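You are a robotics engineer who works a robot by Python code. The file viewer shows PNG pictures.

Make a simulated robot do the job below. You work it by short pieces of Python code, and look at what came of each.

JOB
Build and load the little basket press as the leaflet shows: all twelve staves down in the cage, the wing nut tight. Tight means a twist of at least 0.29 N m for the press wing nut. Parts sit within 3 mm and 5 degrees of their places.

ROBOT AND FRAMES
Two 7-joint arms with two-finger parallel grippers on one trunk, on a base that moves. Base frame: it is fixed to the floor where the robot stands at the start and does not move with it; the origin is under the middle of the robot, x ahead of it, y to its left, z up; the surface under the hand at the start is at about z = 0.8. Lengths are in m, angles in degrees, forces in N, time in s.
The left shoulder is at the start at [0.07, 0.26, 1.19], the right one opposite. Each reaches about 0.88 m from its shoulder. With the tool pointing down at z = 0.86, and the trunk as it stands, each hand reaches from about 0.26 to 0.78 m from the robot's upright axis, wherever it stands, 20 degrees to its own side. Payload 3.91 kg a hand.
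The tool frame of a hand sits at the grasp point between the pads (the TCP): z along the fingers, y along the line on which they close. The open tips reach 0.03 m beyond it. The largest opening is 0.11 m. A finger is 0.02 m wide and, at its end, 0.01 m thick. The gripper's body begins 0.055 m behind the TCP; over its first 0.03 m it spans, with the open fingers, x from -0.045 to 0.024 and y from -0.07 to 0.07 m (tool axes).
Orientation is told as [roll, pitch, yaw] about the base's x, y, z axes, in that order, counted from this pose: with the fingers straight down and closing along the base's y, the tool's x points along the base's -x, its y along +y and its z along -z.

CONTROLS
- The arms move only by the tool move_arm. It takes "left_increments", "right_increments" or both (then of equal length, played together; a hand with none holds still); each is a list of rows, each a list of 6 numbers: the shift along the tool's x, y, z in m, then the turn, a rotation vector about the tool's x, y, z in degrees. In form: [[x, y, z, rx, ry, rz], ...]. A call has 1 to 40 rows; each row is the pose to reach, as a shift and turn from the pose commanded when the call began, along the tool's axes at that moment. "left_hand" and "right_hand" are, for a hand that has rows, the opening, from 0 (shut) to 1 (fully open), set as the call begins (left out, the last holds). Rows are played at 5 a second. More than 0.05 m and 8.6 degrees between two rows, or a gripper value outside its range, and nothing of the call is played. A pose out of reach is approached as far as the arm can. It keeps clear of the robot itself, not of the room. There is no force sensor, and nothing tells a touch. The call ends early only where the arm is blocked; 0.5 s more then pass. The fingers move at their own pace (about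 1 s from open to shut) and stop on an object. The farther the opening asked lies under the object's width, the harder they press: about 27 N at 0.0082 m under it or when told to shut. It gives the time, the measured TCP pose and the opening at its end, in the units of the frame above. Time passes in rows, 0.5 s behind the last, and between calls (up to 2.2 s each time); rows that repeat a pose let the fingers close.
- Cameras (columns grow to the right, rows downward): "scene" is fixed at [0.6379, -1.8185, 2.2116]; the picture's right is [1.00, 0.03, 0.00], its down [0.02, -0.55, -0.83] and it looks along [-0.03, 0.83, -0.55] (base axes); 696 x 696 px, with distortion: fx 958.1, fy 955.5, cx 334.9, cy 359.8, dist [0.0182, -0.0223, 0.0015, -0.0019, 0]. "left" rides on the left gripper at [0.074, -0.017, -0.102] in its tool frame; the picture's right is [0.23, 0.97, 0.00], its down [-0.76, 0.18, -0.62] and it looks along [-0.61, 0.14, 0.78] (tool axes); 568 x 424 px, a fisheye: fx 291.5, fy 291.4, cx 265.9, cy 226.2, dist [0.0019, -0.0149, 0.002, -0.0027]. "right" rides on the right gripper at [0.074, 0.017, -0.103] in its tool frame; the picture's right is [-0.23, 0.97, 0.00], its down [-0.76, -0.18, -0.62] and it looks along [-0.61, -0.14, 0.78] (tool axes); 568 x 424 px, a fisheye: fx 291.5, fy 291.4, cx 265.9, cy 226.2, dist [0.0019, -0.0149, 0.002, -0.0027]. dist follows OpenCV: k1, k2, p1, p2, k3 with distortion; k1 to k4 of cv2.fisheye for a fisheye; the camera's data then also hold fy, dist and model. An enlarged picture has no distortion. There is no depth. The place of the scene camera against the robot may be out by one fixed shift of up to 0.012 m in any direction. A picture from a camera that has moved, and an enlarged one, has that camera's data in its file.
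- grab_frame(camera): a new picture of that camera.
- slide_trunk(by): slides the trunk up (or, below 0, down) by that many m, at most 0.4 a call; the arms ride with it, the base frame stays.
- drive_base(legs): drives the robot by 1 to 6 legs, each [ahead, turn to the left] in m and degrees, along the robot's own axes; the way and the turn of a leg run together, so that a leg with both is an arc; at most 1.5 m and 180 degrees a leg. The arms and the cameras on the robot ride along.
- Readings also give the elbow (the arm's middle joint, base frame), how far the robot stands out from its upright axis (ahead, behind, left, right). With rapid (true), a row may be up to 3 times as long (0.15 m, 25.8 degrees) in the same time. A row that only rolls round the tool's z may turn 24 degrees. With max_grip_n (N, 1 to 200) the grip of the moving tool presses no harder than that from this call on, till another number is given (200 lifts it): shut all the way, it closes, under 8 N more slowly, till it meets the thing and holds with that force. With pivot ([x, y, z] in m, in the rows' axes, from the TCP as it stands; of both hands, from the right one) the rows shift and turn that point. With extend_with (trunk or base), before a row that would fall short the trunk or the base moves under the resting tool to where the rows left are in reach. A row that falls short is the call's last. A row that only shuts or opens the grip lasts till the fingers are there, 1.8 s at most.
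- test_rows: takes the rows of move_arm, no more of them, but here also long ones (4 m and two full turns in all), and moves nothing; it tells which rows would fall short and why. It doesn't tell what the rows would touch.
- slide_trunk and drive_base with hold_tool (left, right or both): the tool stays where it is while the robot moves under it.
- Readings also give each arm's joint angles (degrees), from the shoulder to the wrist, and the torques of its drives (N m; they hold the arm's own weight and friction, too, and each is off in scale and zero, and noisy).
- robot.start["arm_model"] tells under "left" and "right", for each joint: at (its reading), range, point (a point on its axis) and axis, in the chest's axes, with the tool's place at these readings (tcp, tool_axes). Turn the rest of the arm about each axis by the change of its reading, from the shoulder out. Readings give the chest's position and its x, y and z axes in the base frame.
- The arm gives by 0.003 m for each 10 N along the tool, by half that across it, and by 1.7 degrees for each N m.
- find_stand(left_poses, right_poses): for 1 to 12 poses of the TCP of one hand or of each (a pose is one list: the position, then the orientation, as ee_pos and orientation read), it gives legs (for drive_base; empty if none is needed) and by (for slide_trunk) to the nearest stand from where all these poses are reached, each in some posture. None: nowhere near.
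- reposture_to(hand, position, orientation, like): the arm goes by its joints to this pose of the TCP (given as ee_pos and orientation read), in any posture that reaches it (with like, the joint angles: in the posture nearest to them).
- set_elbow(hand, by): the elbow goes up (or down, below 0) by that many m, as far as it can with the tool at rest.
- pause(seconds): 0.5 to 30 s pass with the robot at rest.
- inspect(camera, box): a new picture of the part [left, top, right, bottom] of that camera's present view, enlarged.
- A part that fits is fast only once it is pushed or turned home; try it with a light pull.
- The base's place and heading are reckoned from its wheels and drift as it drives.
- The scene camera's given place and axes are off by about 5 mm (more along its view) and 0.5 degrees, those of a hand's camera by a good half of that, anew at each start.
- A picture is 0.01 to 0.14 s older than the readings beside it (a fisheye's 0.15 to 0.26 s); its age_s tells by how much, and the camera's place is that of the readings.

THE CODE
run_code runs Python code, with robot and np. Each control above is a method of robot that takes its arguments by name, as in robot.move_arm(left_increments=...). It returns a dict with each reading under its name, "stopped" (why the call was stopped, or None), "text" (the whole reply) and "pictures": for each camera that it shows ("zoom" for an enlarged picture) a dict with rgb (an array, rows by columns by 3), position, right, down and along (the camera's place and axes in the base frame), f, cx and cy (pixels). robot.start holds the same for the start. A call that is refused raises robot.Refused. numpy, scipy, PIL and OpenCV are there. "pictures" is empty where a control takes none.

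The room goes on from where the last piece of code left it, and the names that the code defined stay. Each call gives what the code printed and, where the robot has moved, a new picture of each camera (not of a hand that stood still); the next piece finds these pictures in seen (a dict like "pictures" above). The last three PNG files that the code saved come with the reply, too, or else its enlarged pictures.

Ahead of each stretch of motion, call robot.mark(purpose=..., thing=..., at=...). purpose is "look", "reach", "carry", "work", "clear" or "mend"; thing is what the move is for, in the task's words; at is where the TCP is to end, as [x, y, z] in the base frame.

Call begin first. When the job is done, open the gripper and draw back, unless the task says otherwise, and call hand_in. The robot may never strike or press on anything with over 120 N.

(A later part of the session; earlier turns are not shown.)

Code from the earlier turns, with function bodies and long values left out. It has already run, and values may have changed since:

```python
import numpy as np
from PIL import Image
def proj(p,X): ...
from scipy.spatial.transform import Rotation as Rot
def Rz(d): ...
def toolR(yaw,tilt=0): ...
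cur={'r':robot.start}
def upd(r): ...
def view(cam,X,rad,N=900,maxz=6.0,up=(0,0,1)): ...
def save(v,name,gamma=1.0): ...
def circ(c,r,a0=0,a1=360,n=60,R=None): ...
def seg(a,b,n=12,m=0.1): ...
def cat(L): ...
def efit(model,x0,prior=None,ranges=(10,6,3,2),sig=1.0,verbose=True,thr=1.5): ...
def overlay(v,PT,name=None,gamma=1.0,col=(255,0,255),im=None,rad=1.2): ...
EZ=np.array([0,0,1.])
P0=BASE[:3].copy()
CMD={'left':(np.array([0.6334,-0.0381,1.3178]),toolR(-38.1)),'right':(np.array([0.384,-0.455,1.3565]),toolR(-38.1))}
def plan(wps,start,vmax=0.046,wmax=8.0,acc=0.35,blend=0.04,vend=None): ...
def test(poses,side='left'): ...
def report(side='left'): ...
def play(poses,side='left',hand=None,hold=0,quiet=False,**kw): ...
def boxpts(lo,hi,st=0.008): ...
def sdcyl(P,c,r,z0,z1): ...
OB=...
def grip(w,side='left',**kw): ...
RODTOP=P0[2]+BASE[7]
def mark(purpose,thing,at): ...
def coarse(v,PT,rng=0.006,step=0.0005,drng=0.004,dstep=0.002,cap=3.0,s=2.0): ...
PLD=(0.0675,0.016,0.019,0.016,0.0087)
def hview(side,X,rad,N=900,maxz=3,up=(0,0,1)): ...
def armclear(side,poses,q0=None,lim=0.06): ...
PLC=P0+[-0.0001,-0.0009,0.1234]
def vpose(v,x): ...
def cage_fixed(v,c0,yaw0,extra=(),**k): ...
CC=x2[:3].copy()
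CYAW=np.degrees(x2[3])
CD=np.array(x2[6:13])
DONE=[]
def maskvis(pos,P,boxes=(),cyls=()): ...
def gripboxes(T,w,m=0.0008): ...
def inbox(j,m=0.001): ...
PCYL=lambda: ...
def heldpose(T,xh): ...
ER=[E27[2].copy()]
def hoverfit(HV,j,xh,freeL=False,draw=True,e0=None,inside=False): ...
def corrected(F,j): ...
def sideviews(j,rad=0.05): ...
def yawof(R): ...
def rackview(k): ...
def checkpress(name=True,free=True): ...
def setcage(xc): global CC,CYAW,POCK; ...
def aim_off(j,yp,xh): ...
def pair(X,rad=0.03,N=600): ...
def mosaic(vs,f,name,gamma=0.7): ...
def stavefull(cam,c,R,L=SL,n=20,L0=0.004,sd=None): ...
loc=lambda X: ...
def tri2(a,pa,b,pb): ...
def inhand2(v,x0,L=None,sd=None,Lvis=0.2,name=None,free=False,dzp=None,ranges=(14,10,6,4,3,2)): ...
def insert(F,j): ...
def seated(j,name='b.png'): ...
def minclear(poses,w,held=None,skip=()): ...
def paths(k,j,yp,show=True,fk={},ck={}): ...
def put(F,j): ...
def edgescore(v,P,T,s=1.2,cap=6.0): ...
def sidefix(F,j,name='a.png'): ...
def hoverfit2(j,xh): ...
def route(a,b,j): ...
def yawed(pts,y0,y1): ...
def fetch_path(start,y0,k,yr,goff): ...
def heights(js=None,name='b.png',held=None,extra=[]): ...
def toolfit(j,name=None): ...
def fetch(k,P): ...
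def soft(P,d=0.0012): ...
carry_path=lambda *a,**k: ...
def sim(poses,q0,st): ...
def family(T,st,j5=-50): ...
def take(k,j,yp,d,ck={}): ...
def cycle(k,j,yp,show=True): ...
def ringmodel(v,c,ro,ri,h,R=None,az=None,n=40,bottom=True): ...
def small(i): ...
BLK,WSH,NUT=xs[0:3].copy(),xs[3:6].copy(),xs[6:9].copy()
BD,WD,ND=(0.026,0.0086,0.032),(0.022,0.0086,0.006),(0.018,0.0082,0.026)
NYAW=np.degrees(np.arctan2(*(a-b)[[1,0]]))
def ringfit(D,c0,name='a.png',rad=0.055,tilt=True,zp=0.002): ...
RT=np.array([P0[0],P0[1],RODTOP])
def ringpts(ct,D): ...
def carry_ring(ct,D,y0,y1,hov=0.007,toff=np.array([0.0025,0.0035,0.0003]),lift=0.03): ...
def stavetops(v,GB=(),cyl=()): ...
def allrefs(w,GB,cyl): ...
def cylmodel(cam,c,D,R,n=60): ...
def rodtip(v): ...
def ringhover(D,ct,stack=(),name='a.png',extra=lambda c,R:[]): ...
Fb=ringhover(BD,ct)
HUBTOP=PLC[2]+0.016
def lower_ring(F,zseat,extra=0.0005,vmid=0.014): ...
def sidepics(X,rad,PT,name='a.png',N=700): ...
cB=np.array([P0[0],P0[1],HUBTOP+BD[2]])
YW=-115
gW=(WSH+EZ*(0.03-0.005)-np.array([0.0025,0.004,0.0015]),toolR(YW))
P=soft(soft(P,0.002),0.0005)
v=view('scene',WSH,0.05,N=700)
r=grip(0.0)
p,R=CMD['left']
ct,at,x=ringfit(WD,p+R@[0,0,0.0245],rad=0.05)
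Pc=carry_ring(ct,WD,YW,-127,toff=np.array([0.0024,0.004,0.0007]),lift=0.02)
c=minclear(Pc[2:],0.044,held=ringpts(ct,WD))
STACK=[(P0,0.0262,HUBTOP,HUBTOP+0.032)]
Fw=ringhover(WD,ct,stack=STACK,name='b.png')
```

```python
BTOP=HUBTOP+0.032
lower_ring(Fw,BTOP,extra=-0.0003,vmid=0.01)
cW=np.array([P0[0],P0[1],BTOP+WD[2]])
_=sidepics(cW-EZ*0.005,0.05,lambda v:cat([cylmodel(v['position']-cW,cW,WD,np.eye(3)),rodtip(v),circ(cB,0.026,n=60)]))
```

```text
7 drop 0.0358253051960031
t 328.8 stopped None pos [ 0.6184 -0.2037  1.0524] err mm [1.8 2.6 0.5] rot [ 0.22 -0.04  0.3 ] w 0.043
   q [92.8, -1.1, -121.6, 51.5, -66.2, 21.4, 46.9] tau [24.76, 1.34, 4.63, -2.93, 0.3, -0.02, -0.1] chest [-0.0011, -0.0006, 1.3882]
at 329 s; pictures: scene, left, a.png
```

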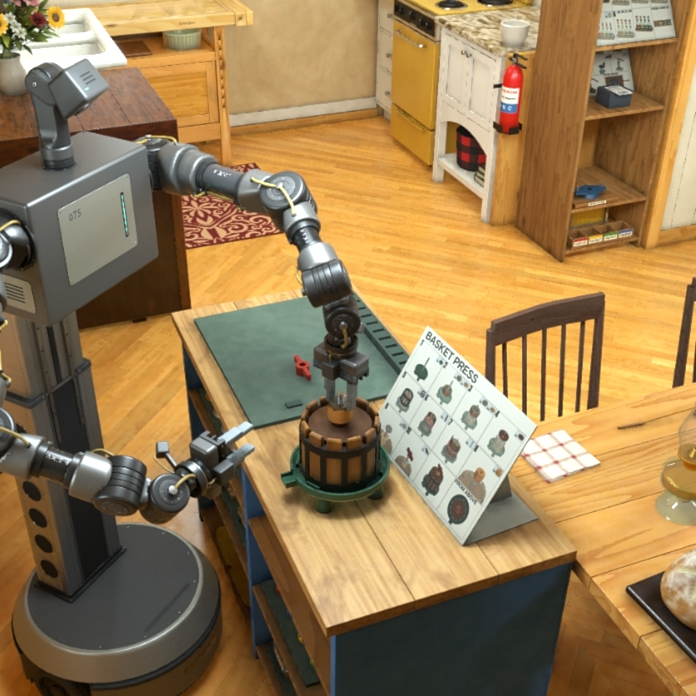

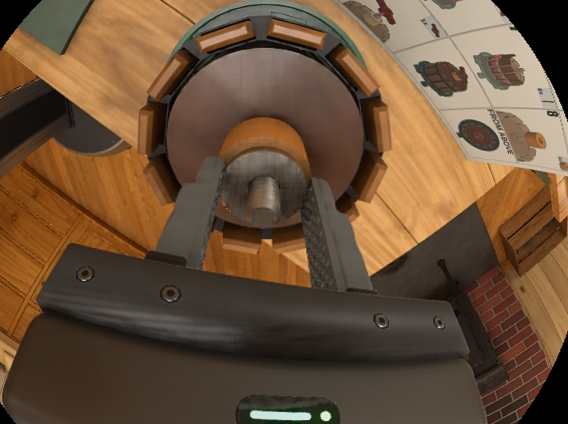

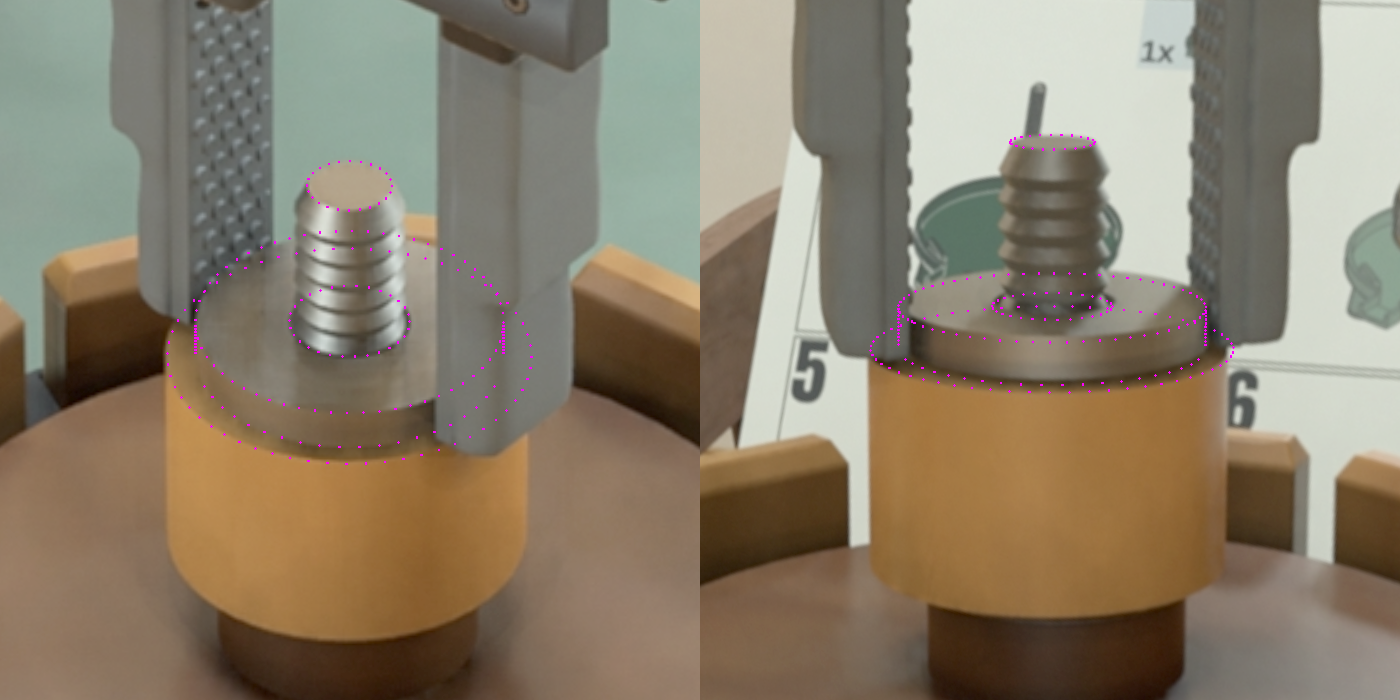

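```python
WTOP=BTOP+0.006
OB['blk']=lambda P:np.minimum(sdcyl(P,P0,0.026,HUBTOP,BTOP-0.001),sdcyl(P,P0,0.022,BTOP,WTOP))
YN=NYAW-180; NOFF=np.array([0.0005,0.004,0.0018])
p,R=CMD['left']; gN=(NUT+EZ*(0.03-0.018)-NOFF,toolR(YN))
P=plan([(p+EZ*0.02,R,0.02),(p+EZ*0.058,R),(np.array([0.56,0.02,1.07]),toolR(-98)),(gN[0]+EZ*0.085,gN[1]),(gN[0]+EZ*0.028,gN[1]),gN+(0.012,)],CMD['left'],blend=[0.003,0.014,0.1,0.025,0.003,0])
P=soft(soft(P,0.002),0.0005); print(len(P),test(P)); c=minclear(P,0.058); print(c)
assert min(v[0] for k,v in c.items() if k not in('finger-blk','finger-mat','finger-table'))>0.005
mark('clear','washer',p+EZ*0.058); r=grip(0.53,quiet=True); assert r['left_width']>0.054
mark('reach','wing nut',gN[0]); play(P,'left')
def wingmodel(c,R,cam,hl=0.0495,hw=0.006,h=0.016):
    L=[]
    for s in (1,-1):
        for t in (1,-1):
            vis=cam[1]*t>hw; L.append(seg(c+R@[s*0.021,t*hw,-(h-0.001 if vis else 0.001)],c+R@[s*(hl-0.003),t*hw,-(h-0.001 if vis else 0.001)],8,0))
    return cat(L)
ct,at,x=ringfit(ND,NUT-NOFF,tilt=False,rad=0.065); print('world-cmd',(NUT-x[:3])*1000)
_=sidepics(cW-EZ*0.005,0.05,lambda v:cat([cylmodel(v['position']-cW,cW,WD,np.eye(3)),rodtip(v),circ(cB,0.026,n=60)]),name='b.png')
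```

```text
20 every row is in reach
{'finger-rod': (0.0201, 0.0), 'finger-blk': (0.0083, 0.0), 'finger-nut': (0.009, 15.0), 'finger-table': (0.0086, 19.0), 'finger-mat': (0.0061, 19.0)}
t 333.7 stopped None pos [0.512  0.2169 0.8506] err mm [-0.2  3.6  2. ] rot [ 0.05  0.13 -0.01] w 0.058
   q [67.4, 58.0, -121.3, 101.2, -41.5, -20.3, 87.9] tau [12.95, 6.98, 5.14, 2.25, 0.31, -0.04, -0.03] chest [0.0002, -0.0003, 1.3873]
fit ['156/165 0.23']
in tool [ 0.22 -1.42 13.79] axis [ 0.12 -0.12] sd [0.03 0.05 0.09]
world-cmd [1.8927 4.3544 3.5922]
at 334 s; pictures: scene, left, a.png, b.png
```

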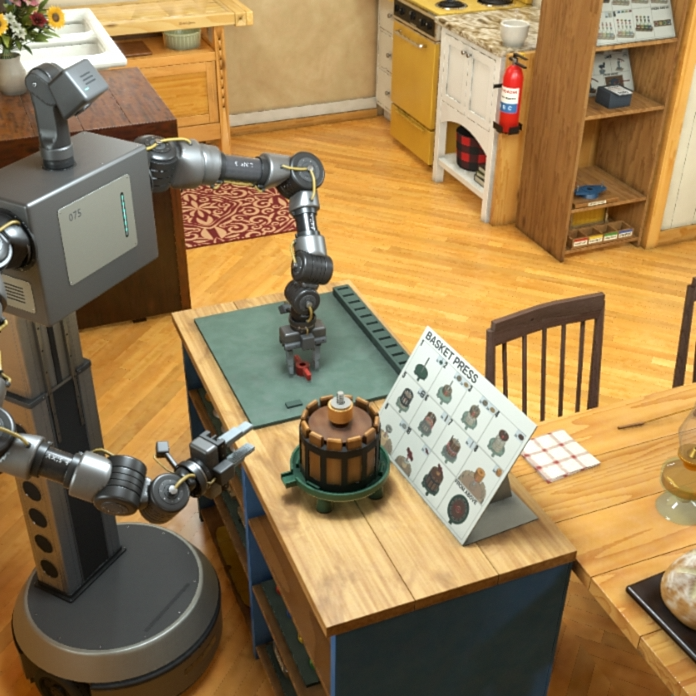

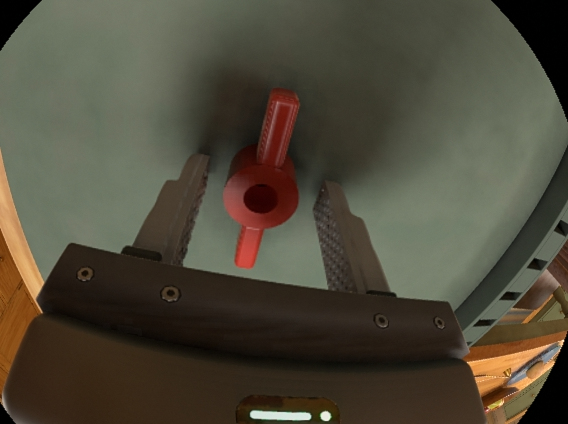

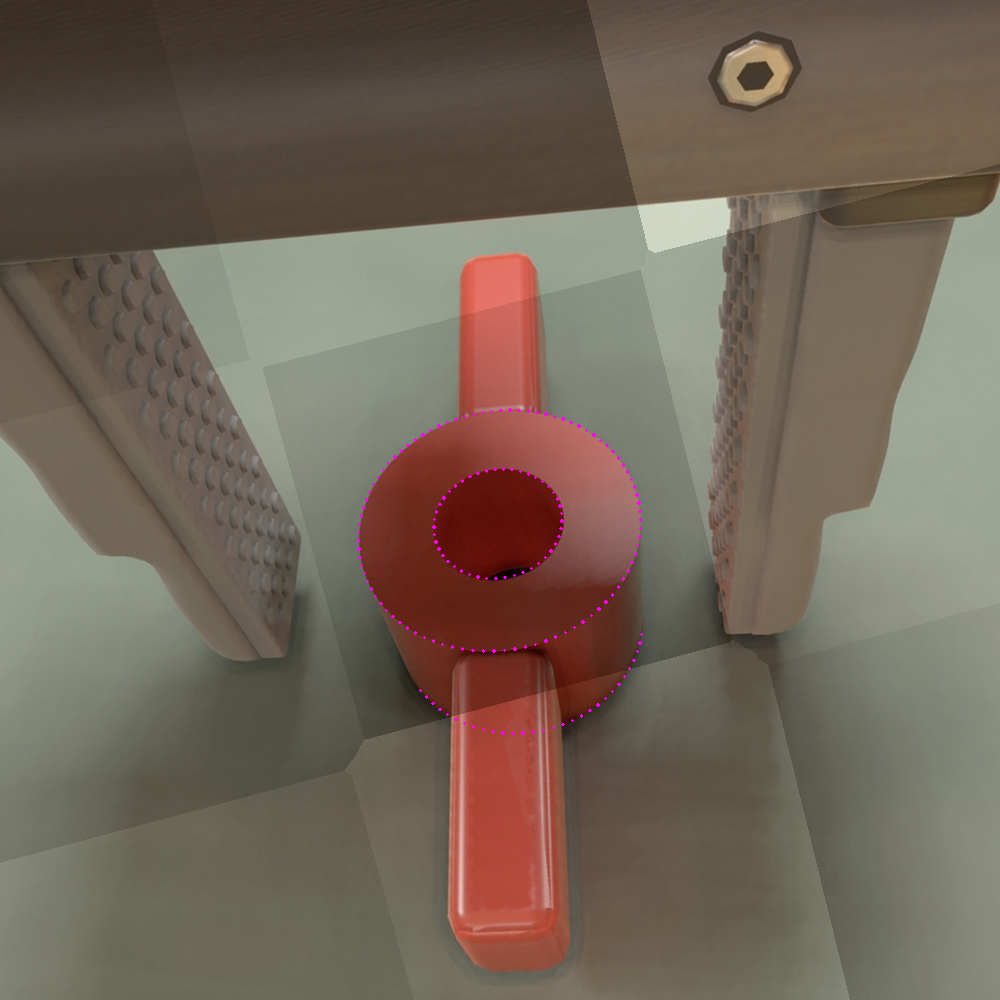

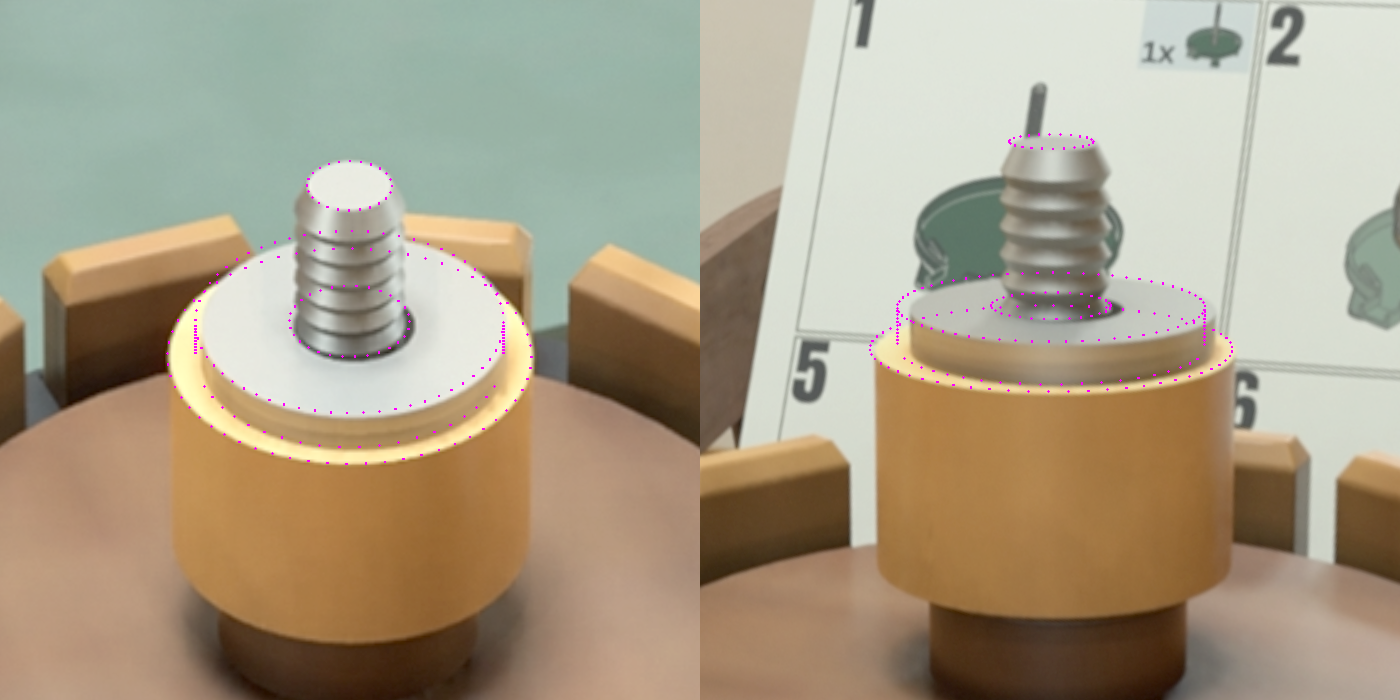

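```python
r=grip(0.0); assert 0.032<r['left_width']<0.038
p,R=CMD['left']; ct,at,x=ringfit(ND,p+R@(ct*[1,0,1]),rad=0.065,name=None)
Y0=-14
Pc=carry_ring(ct,ND,YN,Y0,toff=np.array([0.002,0.004,0.0005]),lift=0.02); OB.pop('nut')
spin=[(Pc[-1][0]-EZ*0.012,toolR(Y0-a)) for a in (0,80,160,240,320,330,340)]
print(len(Pc),test(Pc+spin)); NPTS=np.concatenate([ringpts(ct,ND),boxpts(ct+[-0.05,-0.006,0],ct+[0.05,0.006,0.016],0.005)]); c=minclear(Pc[2:],0.036,held=NPTS); print(c)
print(minclear([(Pc[-1][0]-EZ*0.035,toolR(Y0-a)) for a in range(0,360,20)],0.058)); armclear('left',Pc,lim=0.1)
```

```text
t 335.6 stopped None pos [0.5122 0.2166 0.8502] err mm [-0.   3.3  1.6] rot [ 0.05  0.13 -0.01] w 0.036
   q [67.3, 57.9, -121.2, 101.2, -41.7, -20.2, 88.0] tau [14.32, 7.07, 5.33, 2.13, 0.16, 0.06, 0.01] chest [0.0005, -0.0002, 1.3873]
fit ['142/152 0.31']
in tool [ 0.55  0.06 12.44] axis [ 0.12 -0.26] sd [0.04 0.05 0.1 ]
20 left hand would fall short: row 24, 25, 26, 27 (row 24: joint 5, 7 at its end (1 is at the shoulder); short by 0.001 m and 94.0 degrees; another posture of the arm reaches the last pose; with extend_with the robot looks for a place from which the rows are in reach)
{'held-rod': (0.0085, 17.0), 'finger-rod': (0.0159, 17.0)}
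{'finger-rod': (0.0166, 9.5), 'finger-blk': (0.0045, 0.0)}
arm: {} [  94.   -0. -111.   50.  -76.   17.  154.] elbow [ 0.504 -0.001  1.405]
at 336 s; pictures: scene, left, 1828_zoom.png, 1829_zoom.png, 1830_zoom.png
```

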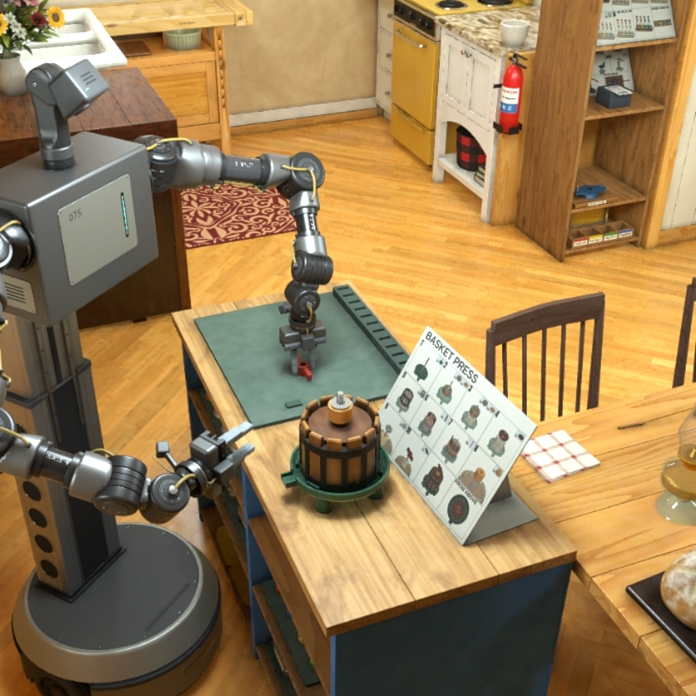

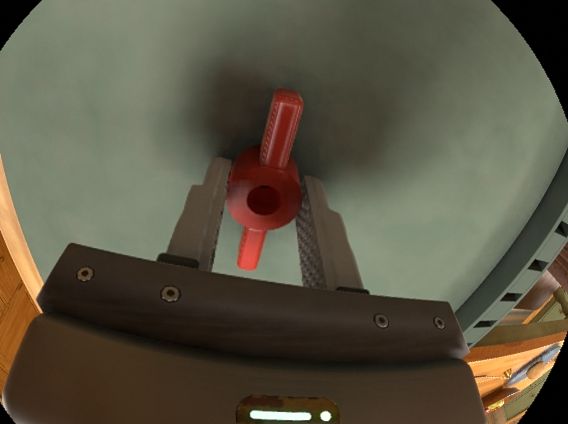

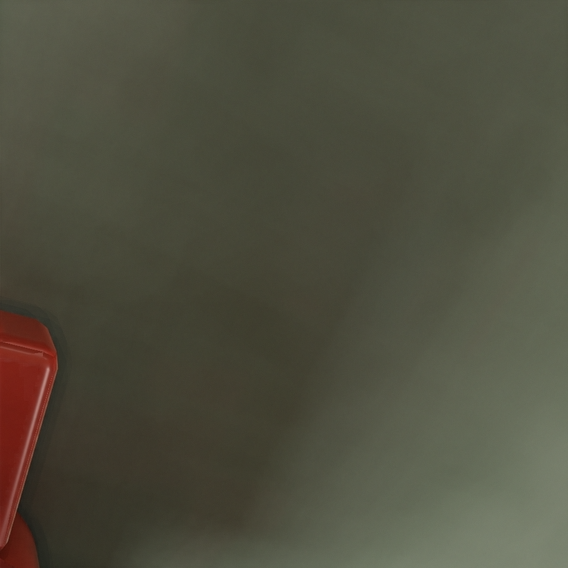

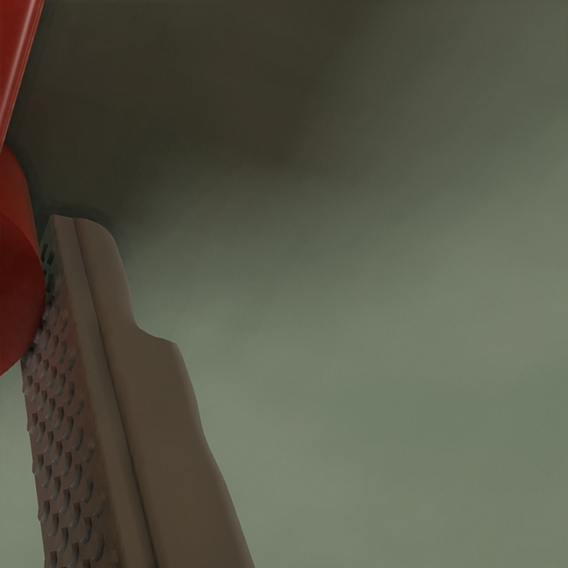

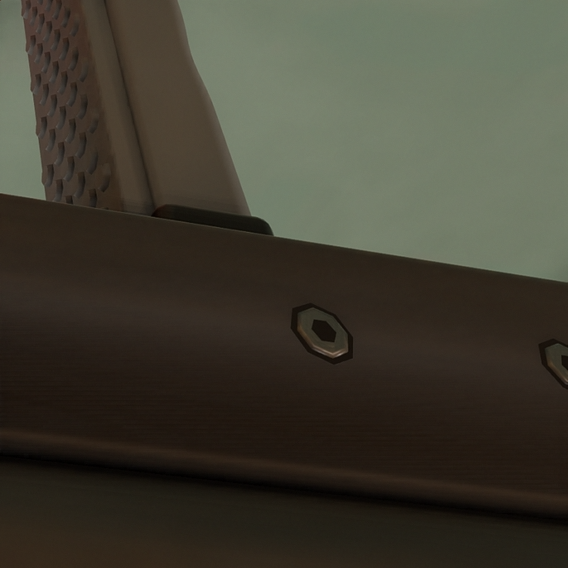

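```python
t=test(Pc); assert t.startswith('every'),t
mark('carry','wing nut',Pc[-1][0]-EZ*0.01); play(Pc,'left')
STACK=[(P0,0.0262,HUBTOP,BTOP),(P0,0.023,BTOP,WTOP)]
wingbox=lambda c,R:[(c+R@[0,0,0.008],R,np.array([0.051,0.007,0.009]))]
Fn=ringhover(ND,ct,stack=STACK,name='a.png',extra=wingbox)
rows=[[0,0,0.012+0.004*a/360,0,0,a] for a in (0,80,160,240,300,320,330,340)]
print(robot.test_rows(left_increments=rows)['text']); print(cur['r']['text'])
```

```text
t 340.0 stopped None pos [ 0.6176 -0.2045  1.0968] err mm [1.4 3.  0.5] rot [ 0.32  0.44 -0.  ] w 0.036
   q [96.5, -0.2, -117.5, 52.4, -71.9, 22.0, 157.8] tau [26.69, 2.9, 5.81, -2.4, 0.33, -0.01, -0.03] chest [0.0004, -0.0008, 1.3873]
fit ['104/153 0.38']
in tool [ 0.53  0.05 12.57] axis [ 0.12 -0.26] sd [0.05 0.02 0.09]
fit ['210/220 0.41']
left: bottom-rod [ 0.4  -0.54  7.36] tilt [ 0.13 -0.38] tool err [2.5 3.3 1.  2.7 5.4 1.3] read [ 1.4  3.   0.5  5.5  7.6 -0. ]
fit ['433/921 0.69']
fit ['409/802 0.73']
fit ['19/21 0.44', '24/28 0.25']
sides: bottom-rod [ 0.17 -0.94  7.61] dz 0.29 sd [0.08 0.19 0.09 0.13]
every row is in reach
time_s: 340.0
left_ee_pos: [0.6176, -0.2045, 1.0968]
left_orientation: [0.2, 0.5, -14.0]
left_width: 0.036
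left_joint angles: [96.5, -0.2, -117.5, 52.4, -71.9, 22.0, 157.8]
left_joint torques: [26.69, 2.9, 5.81, -2.4, 0.33, -0.01, -0.03]
left_elbow: [0.5026, 0.0009, 1.4151]
right_ee_pos: [0.4353, -0.4486, 1.1077]
right_orientation: [90.6, -0.3, -36.6]
right_width: 0.0398
right_joint angles: [51.0, 45.4, -70.5, 75.9, -14.7, 51.9, 141.5]
right_joint torques: [19.51, 5.8, 8.29, 3.33, 1.35, 0.53, 0.13]
right_elbow: [0.0331, -0.5918, 1.2168]
left joints allow a turn about the tool's z of: [350.0, -20.0]
trunk travel left (down, up): [-0.9, 0.04]
robot x, y, heading: [-0.0018, -0.0011, -27.3]
stands out: [0.698, 0.284, 0.327, 0.586]
chest position: [0.0004, -0.0008, 1.3873]
chest axes: [[0.8887, -0.4585, -0.0005], [0.4585, 0.8887, 0.0001], [0.0004, -0.0004, 1.0]]
at 340 s; pictures: scene, left, a.png
```

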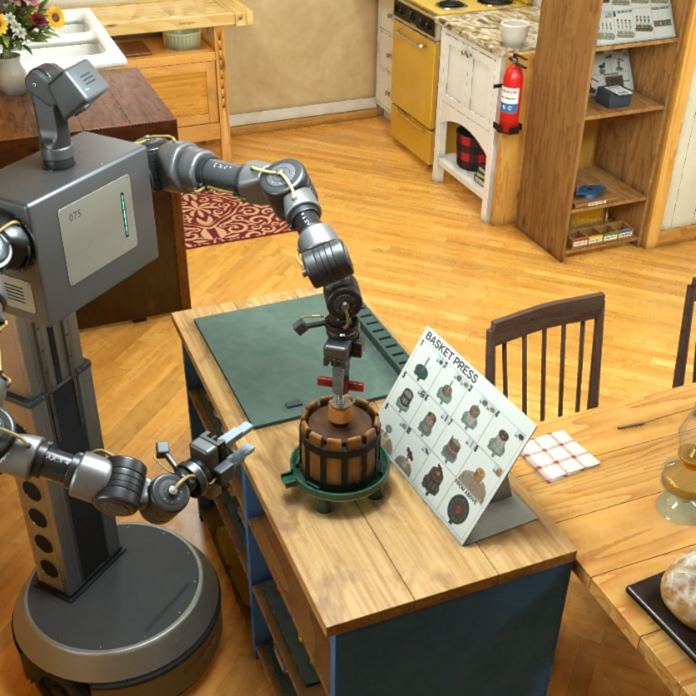

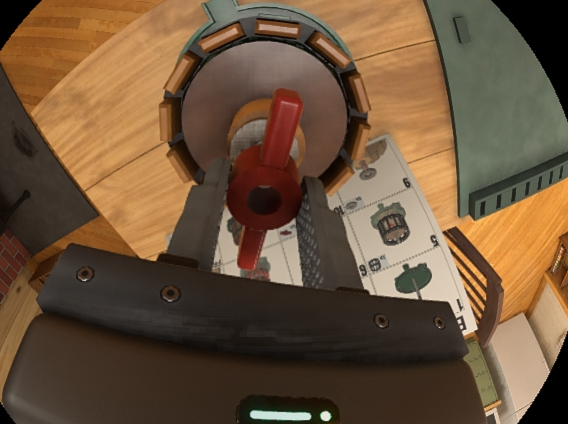

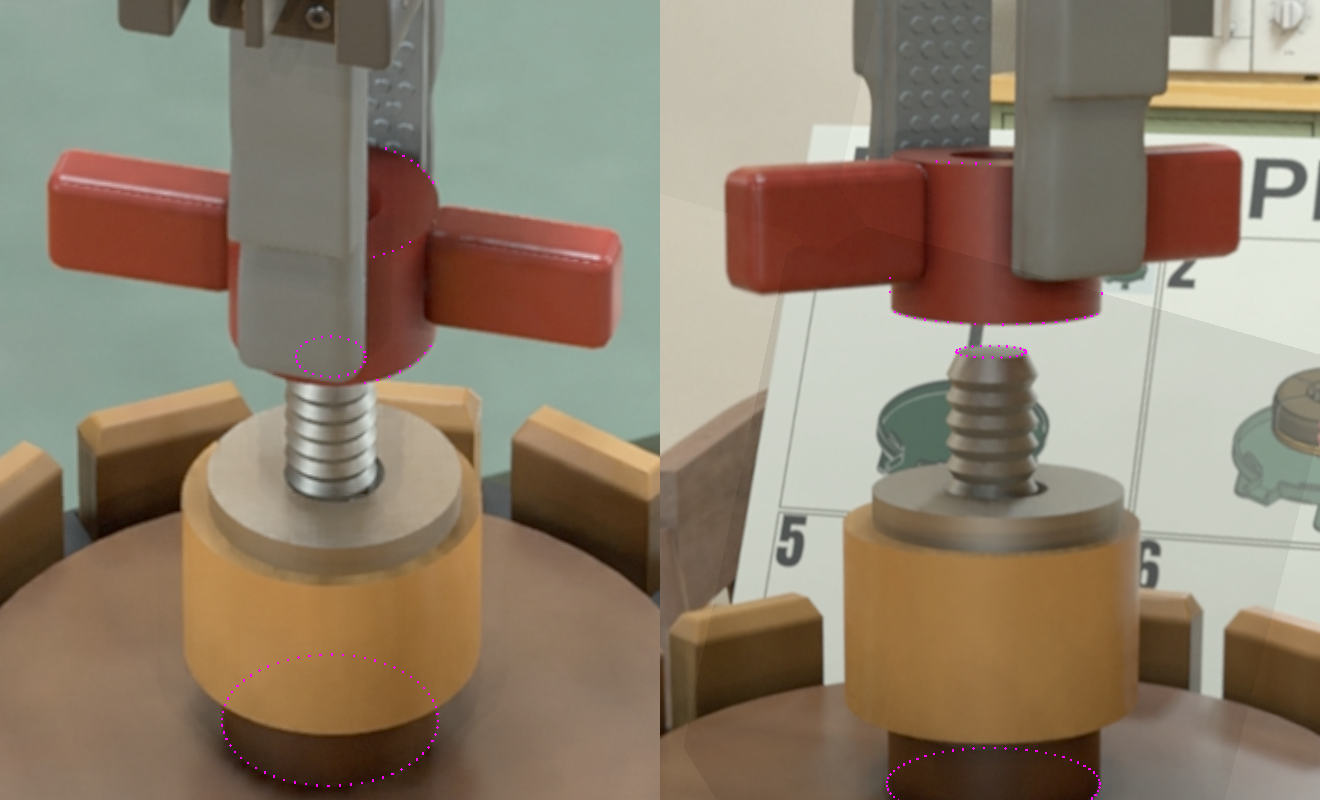

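```python
p,R=CMD['left']; off=0.3*Fn['left']+0.7*Fn['side']; q=p-off*[1,1,0]; ZN0=p[2]-off[2]   # commanded TCP height at which the nut's foot is level with the tip
P=soft(plan([(q-EZ*0.004,R,0.004),(q-EZ*(off[2]+0.005),R,0.004)],CMD['left'],blend=0.001),0.0006); print(len(P))
play(P,'left')
def nutlook(name='a.png',guess=None):
    """nut's top centre from the two side cameras, with the press as reference"""
    p,R=CMD['left']; c=np.array([P0[0],P0[1],guess if guess else p[2]-Fn['ct'][2]+0.001]); T2=(p+[0.0022,0.0038,0.001],R); GB=gripboxes(T2,cur['r']['left_width'],0.002)+wingbox(c,toolR(WY[0]))
    cyl=[(c,0.019,c[2]-0.026,c[2])]+STACK; X=RT-EZ*0.04; W=[]
    for v,e0 in ((view('scene',X,0.13,N=1500),np.zeros(6)),(hview('right',X,0.13,N=1500,maxz=6),ER[0])):
        w=vpose(v,e0); B=GB+[inbox(j) for j in DONE]; P,Tt=cage_fixed(w,CC,CYAW)(CC,Rz(CYAW),CD); k=maskvis(w['position'],P,B,cyl); M=cat([(P[k],Tt[k]),stavetops(w,GB,cyl)])
        d=coarse(w,M,rng=0.004,drng=0); e0=e0.copy(); e0[:3]-=d
        ee,_=efit(lambda x:[(vpose(v,x),M)],e0,prior=lambda x:(x-e0)/[0.001,0.001,0.001,0.0005,0.0005,0.0005],ranges=(5,3,2),thr=0.6,verbose=False); W.append(vpose(v,ee))
        if v['cam']=='right': ER[0]=ee
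        else: print('press shift seen by the scene camera (mm)',np.round((W[0]['position']-v['position'])@np.stack([v['right'],v['down']],1)*-1000,2))
    cams=[w['position']-c for w in W]; K=[maskvis(w['position'],cylmodel(cm,c,ND,np.eye(3),n=120)[0],GB) for w,cm in zip(W,cams)]
    mdl=lambda c:[(w,tuple(a[k] for a in cylmodel(cm,c,ND,np.eye(3),n=120))) for w,cm,k in zip(W,cams,K)]
    ss=np.arange(-0.006,0.0061,0.0002); S=[sum(edgescore(w,*M).sum() for w,M in mdl(c+EZ*s)) for s in ss]; c1=c+EZ*ss[np.argmax(S)]
    x,sd=efit(mdl,c1,prior=lambda x:(x-c1)/0.001,ranges=(5,3,2),thr=0.6,verbose=False)
    print('nut foot below the tip %.2f, above the washer %.2f, off axis'%((RODTOP-x[2]+0.026)*1e3,(x[2]-0.026-WTOP)*1e3),np.round((x-P0)[:2]*1e3,2))
    if name:
        ims=[]
        for w,M in mdl(x):
            im=overlay(w,cat([M,circ(cB,0.026,n=60),circ(PLC,PLD[2],n=60)]),None,0.7,rad=0.7); u=np.ravel(proj(w,RT-EZ*0.02)).astype(int); ims.append(np.array(im.crop((u[0]-340,u[1]-330,u[0]+340,u[1]+400))))
        Image.fromarray(np.hstack(ims)).save(name)
    return x,W
WY=[Y0]
xn,_=nutlook()
```

```text
5
t 341.3 stopped None pos [ 0.6171 -0.2037  1.0834] err mm [ 1.1  3.  -0.4] rot [ 0.32  0.44 -0.  ] w 0.036
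   q [95.1, -0.3, -117.6, 51.8, -71.1, 21.2, 157.6] tau [26.65, 2.3, 5.83, -2.62, 0.3, 0.07, -0.08] chest [0.0005, -0.0007, 1.3873]
press shift seen by the scene camera (mm) [-0.12  0.97]
nut foot below the tip 5.64, above the washer 18.14, off axis [-0.13 -0.74]
at 341 s; pictures: scene, left, a.png
```

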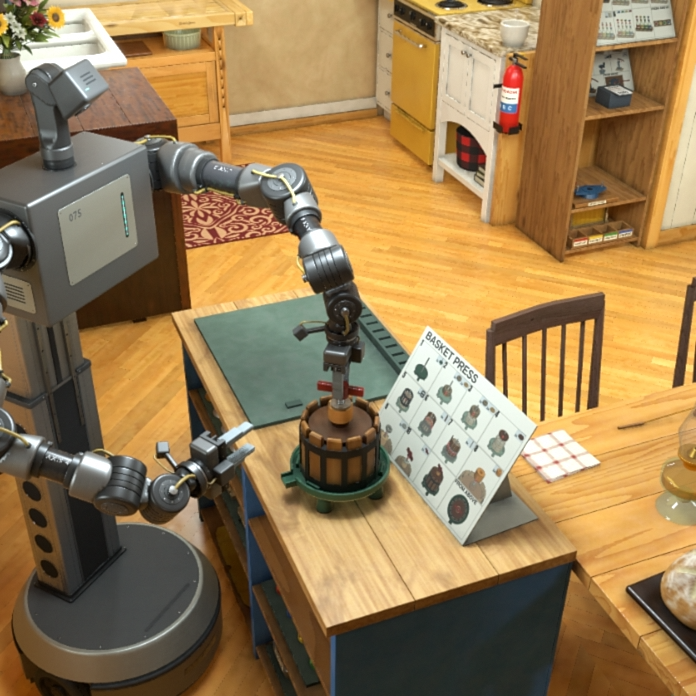

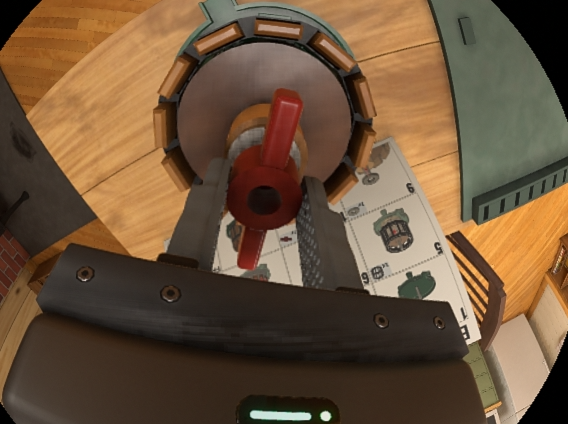

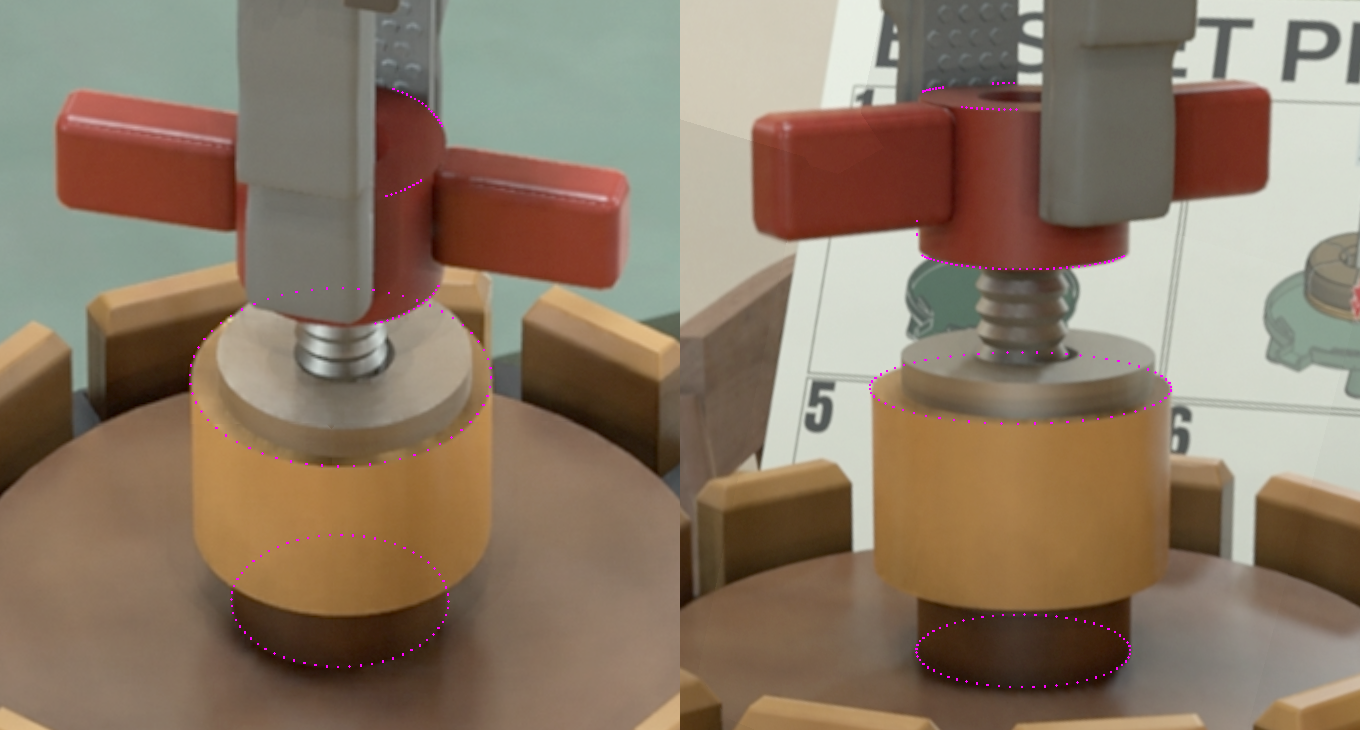

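```python
mark('work','wing nut',CMD['left'][0]-EZ*0.0035)
p,R=CMD['left']; play([(p-EZ*d,R) for d in (0.0015,0.003,0.0035)],'left')
xn,_=nutlook()
```

```text
t 342.1 stopped None pos [ 0.6173 -0.2053  1.0827] err mm [1.3 1.4 2.4] rot [ 0.32  0.44 -0.  ] w 0.036
   q [94.8, -0.5, -117.7, 51.3, -71.0, 21.3, 157.4] tau [24.29, 2.41, 5.34, -2.38, 0.72, 0.1, -0.08] chest [-0.0002, -0.0004, 1.3874]
press shift seen by the scene camera (mm) [0.23 0.94]
nut foot below the tip 7.84, above the washer 15.94, off axis [-0.21 -0.37]
at 342 s; pictures: scene, a.png
```

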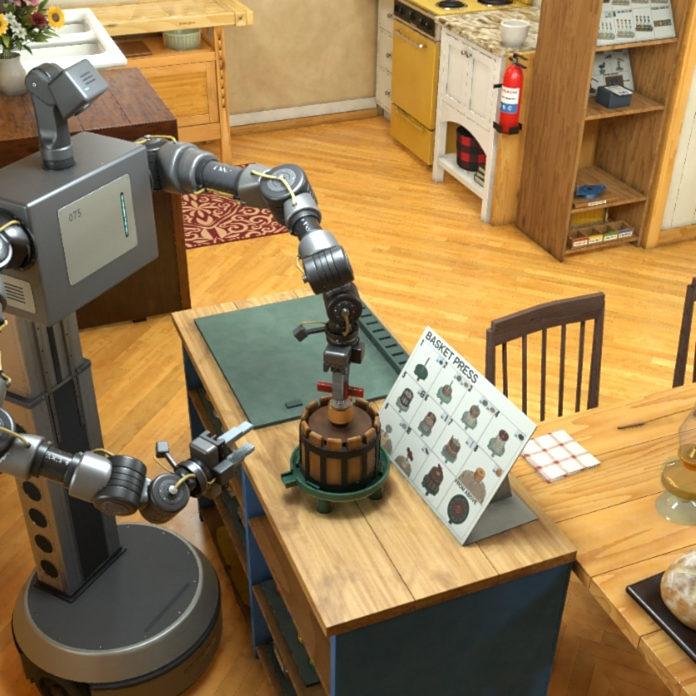

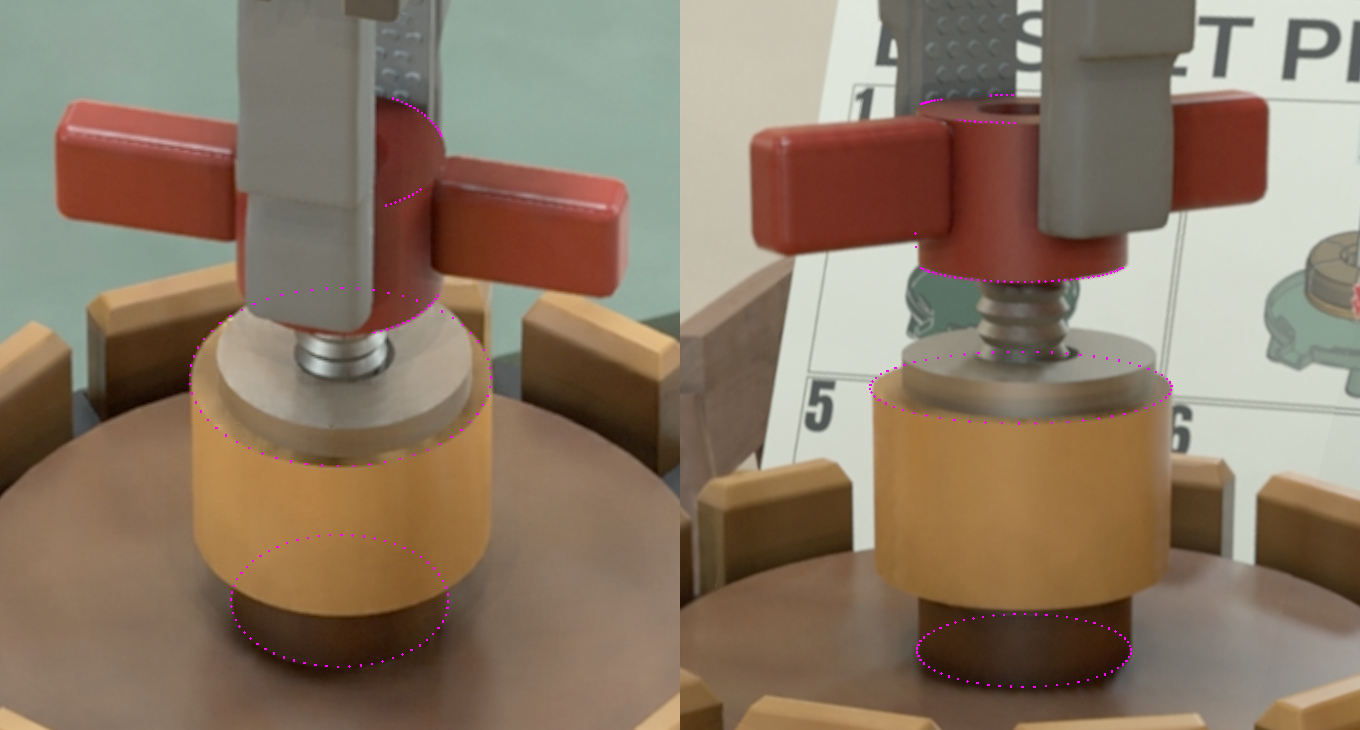

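```python
def Rzt(a): return Rot.from_rotvec([0,0,np.radians(a)]).as_matrix()
def ramp(total,vmax,v0=5.0,acc=6.0):
    """cumulative angles with eased ends, at most vmax a row"""
    for n in range(1,41):
        i=np.arange(n); v=np.minimum(np.minimum(v0+acc*i,v0+acc*(n-1-i)),vmax)
        if v.sum()>=abs(total)-1e-9: return np.cumsum(v)/v.sum()*total
YAW=[Y0]
def twist(ang,dz,vmax=20,piv=None,hand=None,quiet=False,hold=0,angs=None,dzs=None,v0=5.0,acc=6.0,shift=np.zeros(3),**kw):
    """roll about the tool's z (positive: clockwise from above) about the point piv, going down dz"""
    piv=np.r_[(PIV if piv is None else piv)[:2],0]; angs=ramp(ang,vmax,v0,acc) if angs is None else np.array(angs,float)
    dzs=dz*angs/angs[-1] if dzs is None else np.array(dzs); p,R=CMD['left']; n=len(angs)
    rows=[[float(u) for u in np.r_[piv-Rzt(a)@piv+[0,0,z]+R.T@shift*min(1,(i+1)/max(1,0.7*n)),0,0,a]] for i,(a,z) in enumerate(zip(angs,dzs))]; rows+=[rows[-1]]*hold
    a=dict(left_increments=rows)
    if hand is not None: a['left_hand']=hand
    r=upd(robot.move_arm(**a,**kw)); CMD['left']=(p+R@np.array(rows[-1][:3]),R@Rzt(angs[-1])); YAW[0]-=angs[-1]
    if not quiet: report('left')
    if r['stopped']: print(r['text']); raise RuntimeError(r['stopped'])
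    return r
PIV=Fn['ct'].copy(); TURNED=[0.0]
mark('work','wing nut',CMD['left'][0]-EZ*0.0018)
r=twist(160,0.004*160/360,vmax=14,v0=4,acc=4); TURNED[0]+=160; WY[0]-=160
xn,_=nutlook()
```

```text
t 345.3 stopped None pos [ 0.6166 -0.2048  1.0806] err mm [1.6 1.7 2.1] rot [0.19 0.12 0.3 ] w 0.036
   q [98.0, -1.2, -128.0, 57.0, -60.8, 27.0, 6.0] tau [25.11, 2.88, 4.13, -3.7, 0.0, 0.07, -0.07] chest [0.0001, -0.0005, 1.3927]
press shift seen by the scene camera (mm) [0.13 1.06]
nut foot below the tip 9.72, above the washer 14.05, off axis [ 0.11 -0.14]
at 345 s; pictures: scene, left, a.png
```

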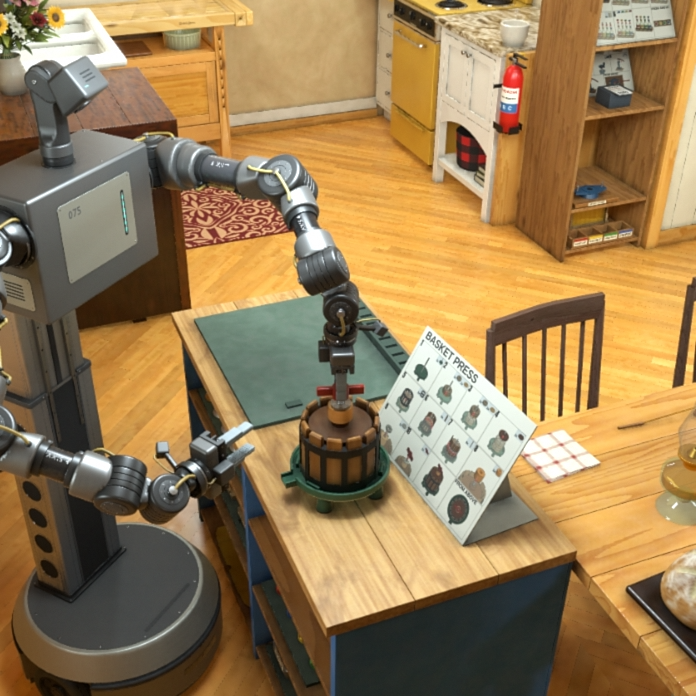

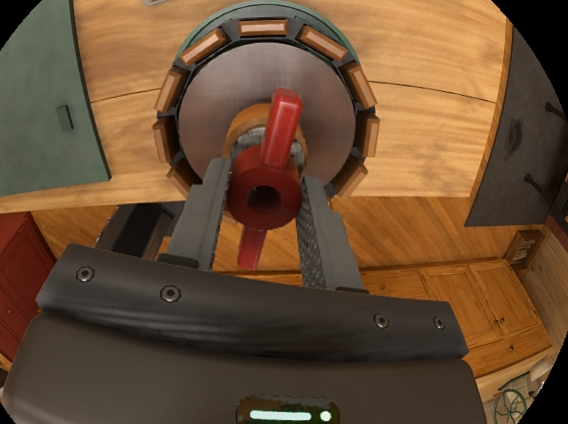

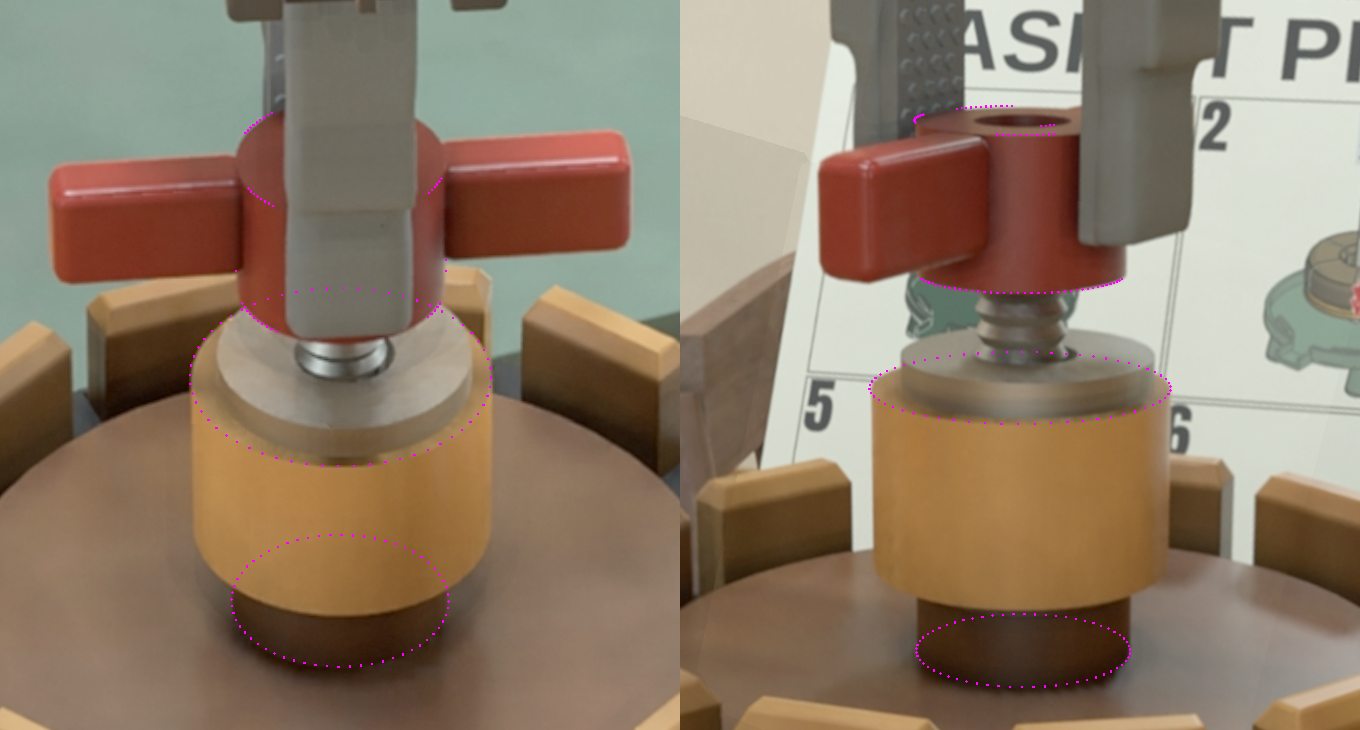

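```python
mark('work','wing nut',CMD['left'][0]-EZ*0.0016)
r=twist(170,0.004*170/360-0.0004,vmax=18); TURNED[0]+=170; WY[0]-=170
xn,_=nutlook(name=None)
ZREF=[CMD['left'][0][2],xn[2]]; print(ZREF,YAW,WY)
```

```text
t 348.0 stopped None pos [ 0.617  -0.2037  1.0798] err mm [1.  2.7 2.8] rot [ 0.12 -0.07  0.1 ] w 0.036
   q [101.3, -2.6, -136.2, 60.4, -52.2, 31.5, -157.5] tau [24.8, 1.97, 5.04, -2.7, 0.62, 0.67, -0.07] chest [0.0015, -0.0, 1.3877]
press shift seen by the scene camera (mm) [-0.23  0.91]
nut foot below the tip 11.71, above the washer 12.07, off axis [ 0.2  -0.05]
[np.float64(1.077034070755881), np.float64(1.0656835433287182)] [np.float64(-344.0)] [-344]
at 348 s; pictures: scene, left, 1931_zoom.png, 1932_zoom.png, 1933_zoom.png
```

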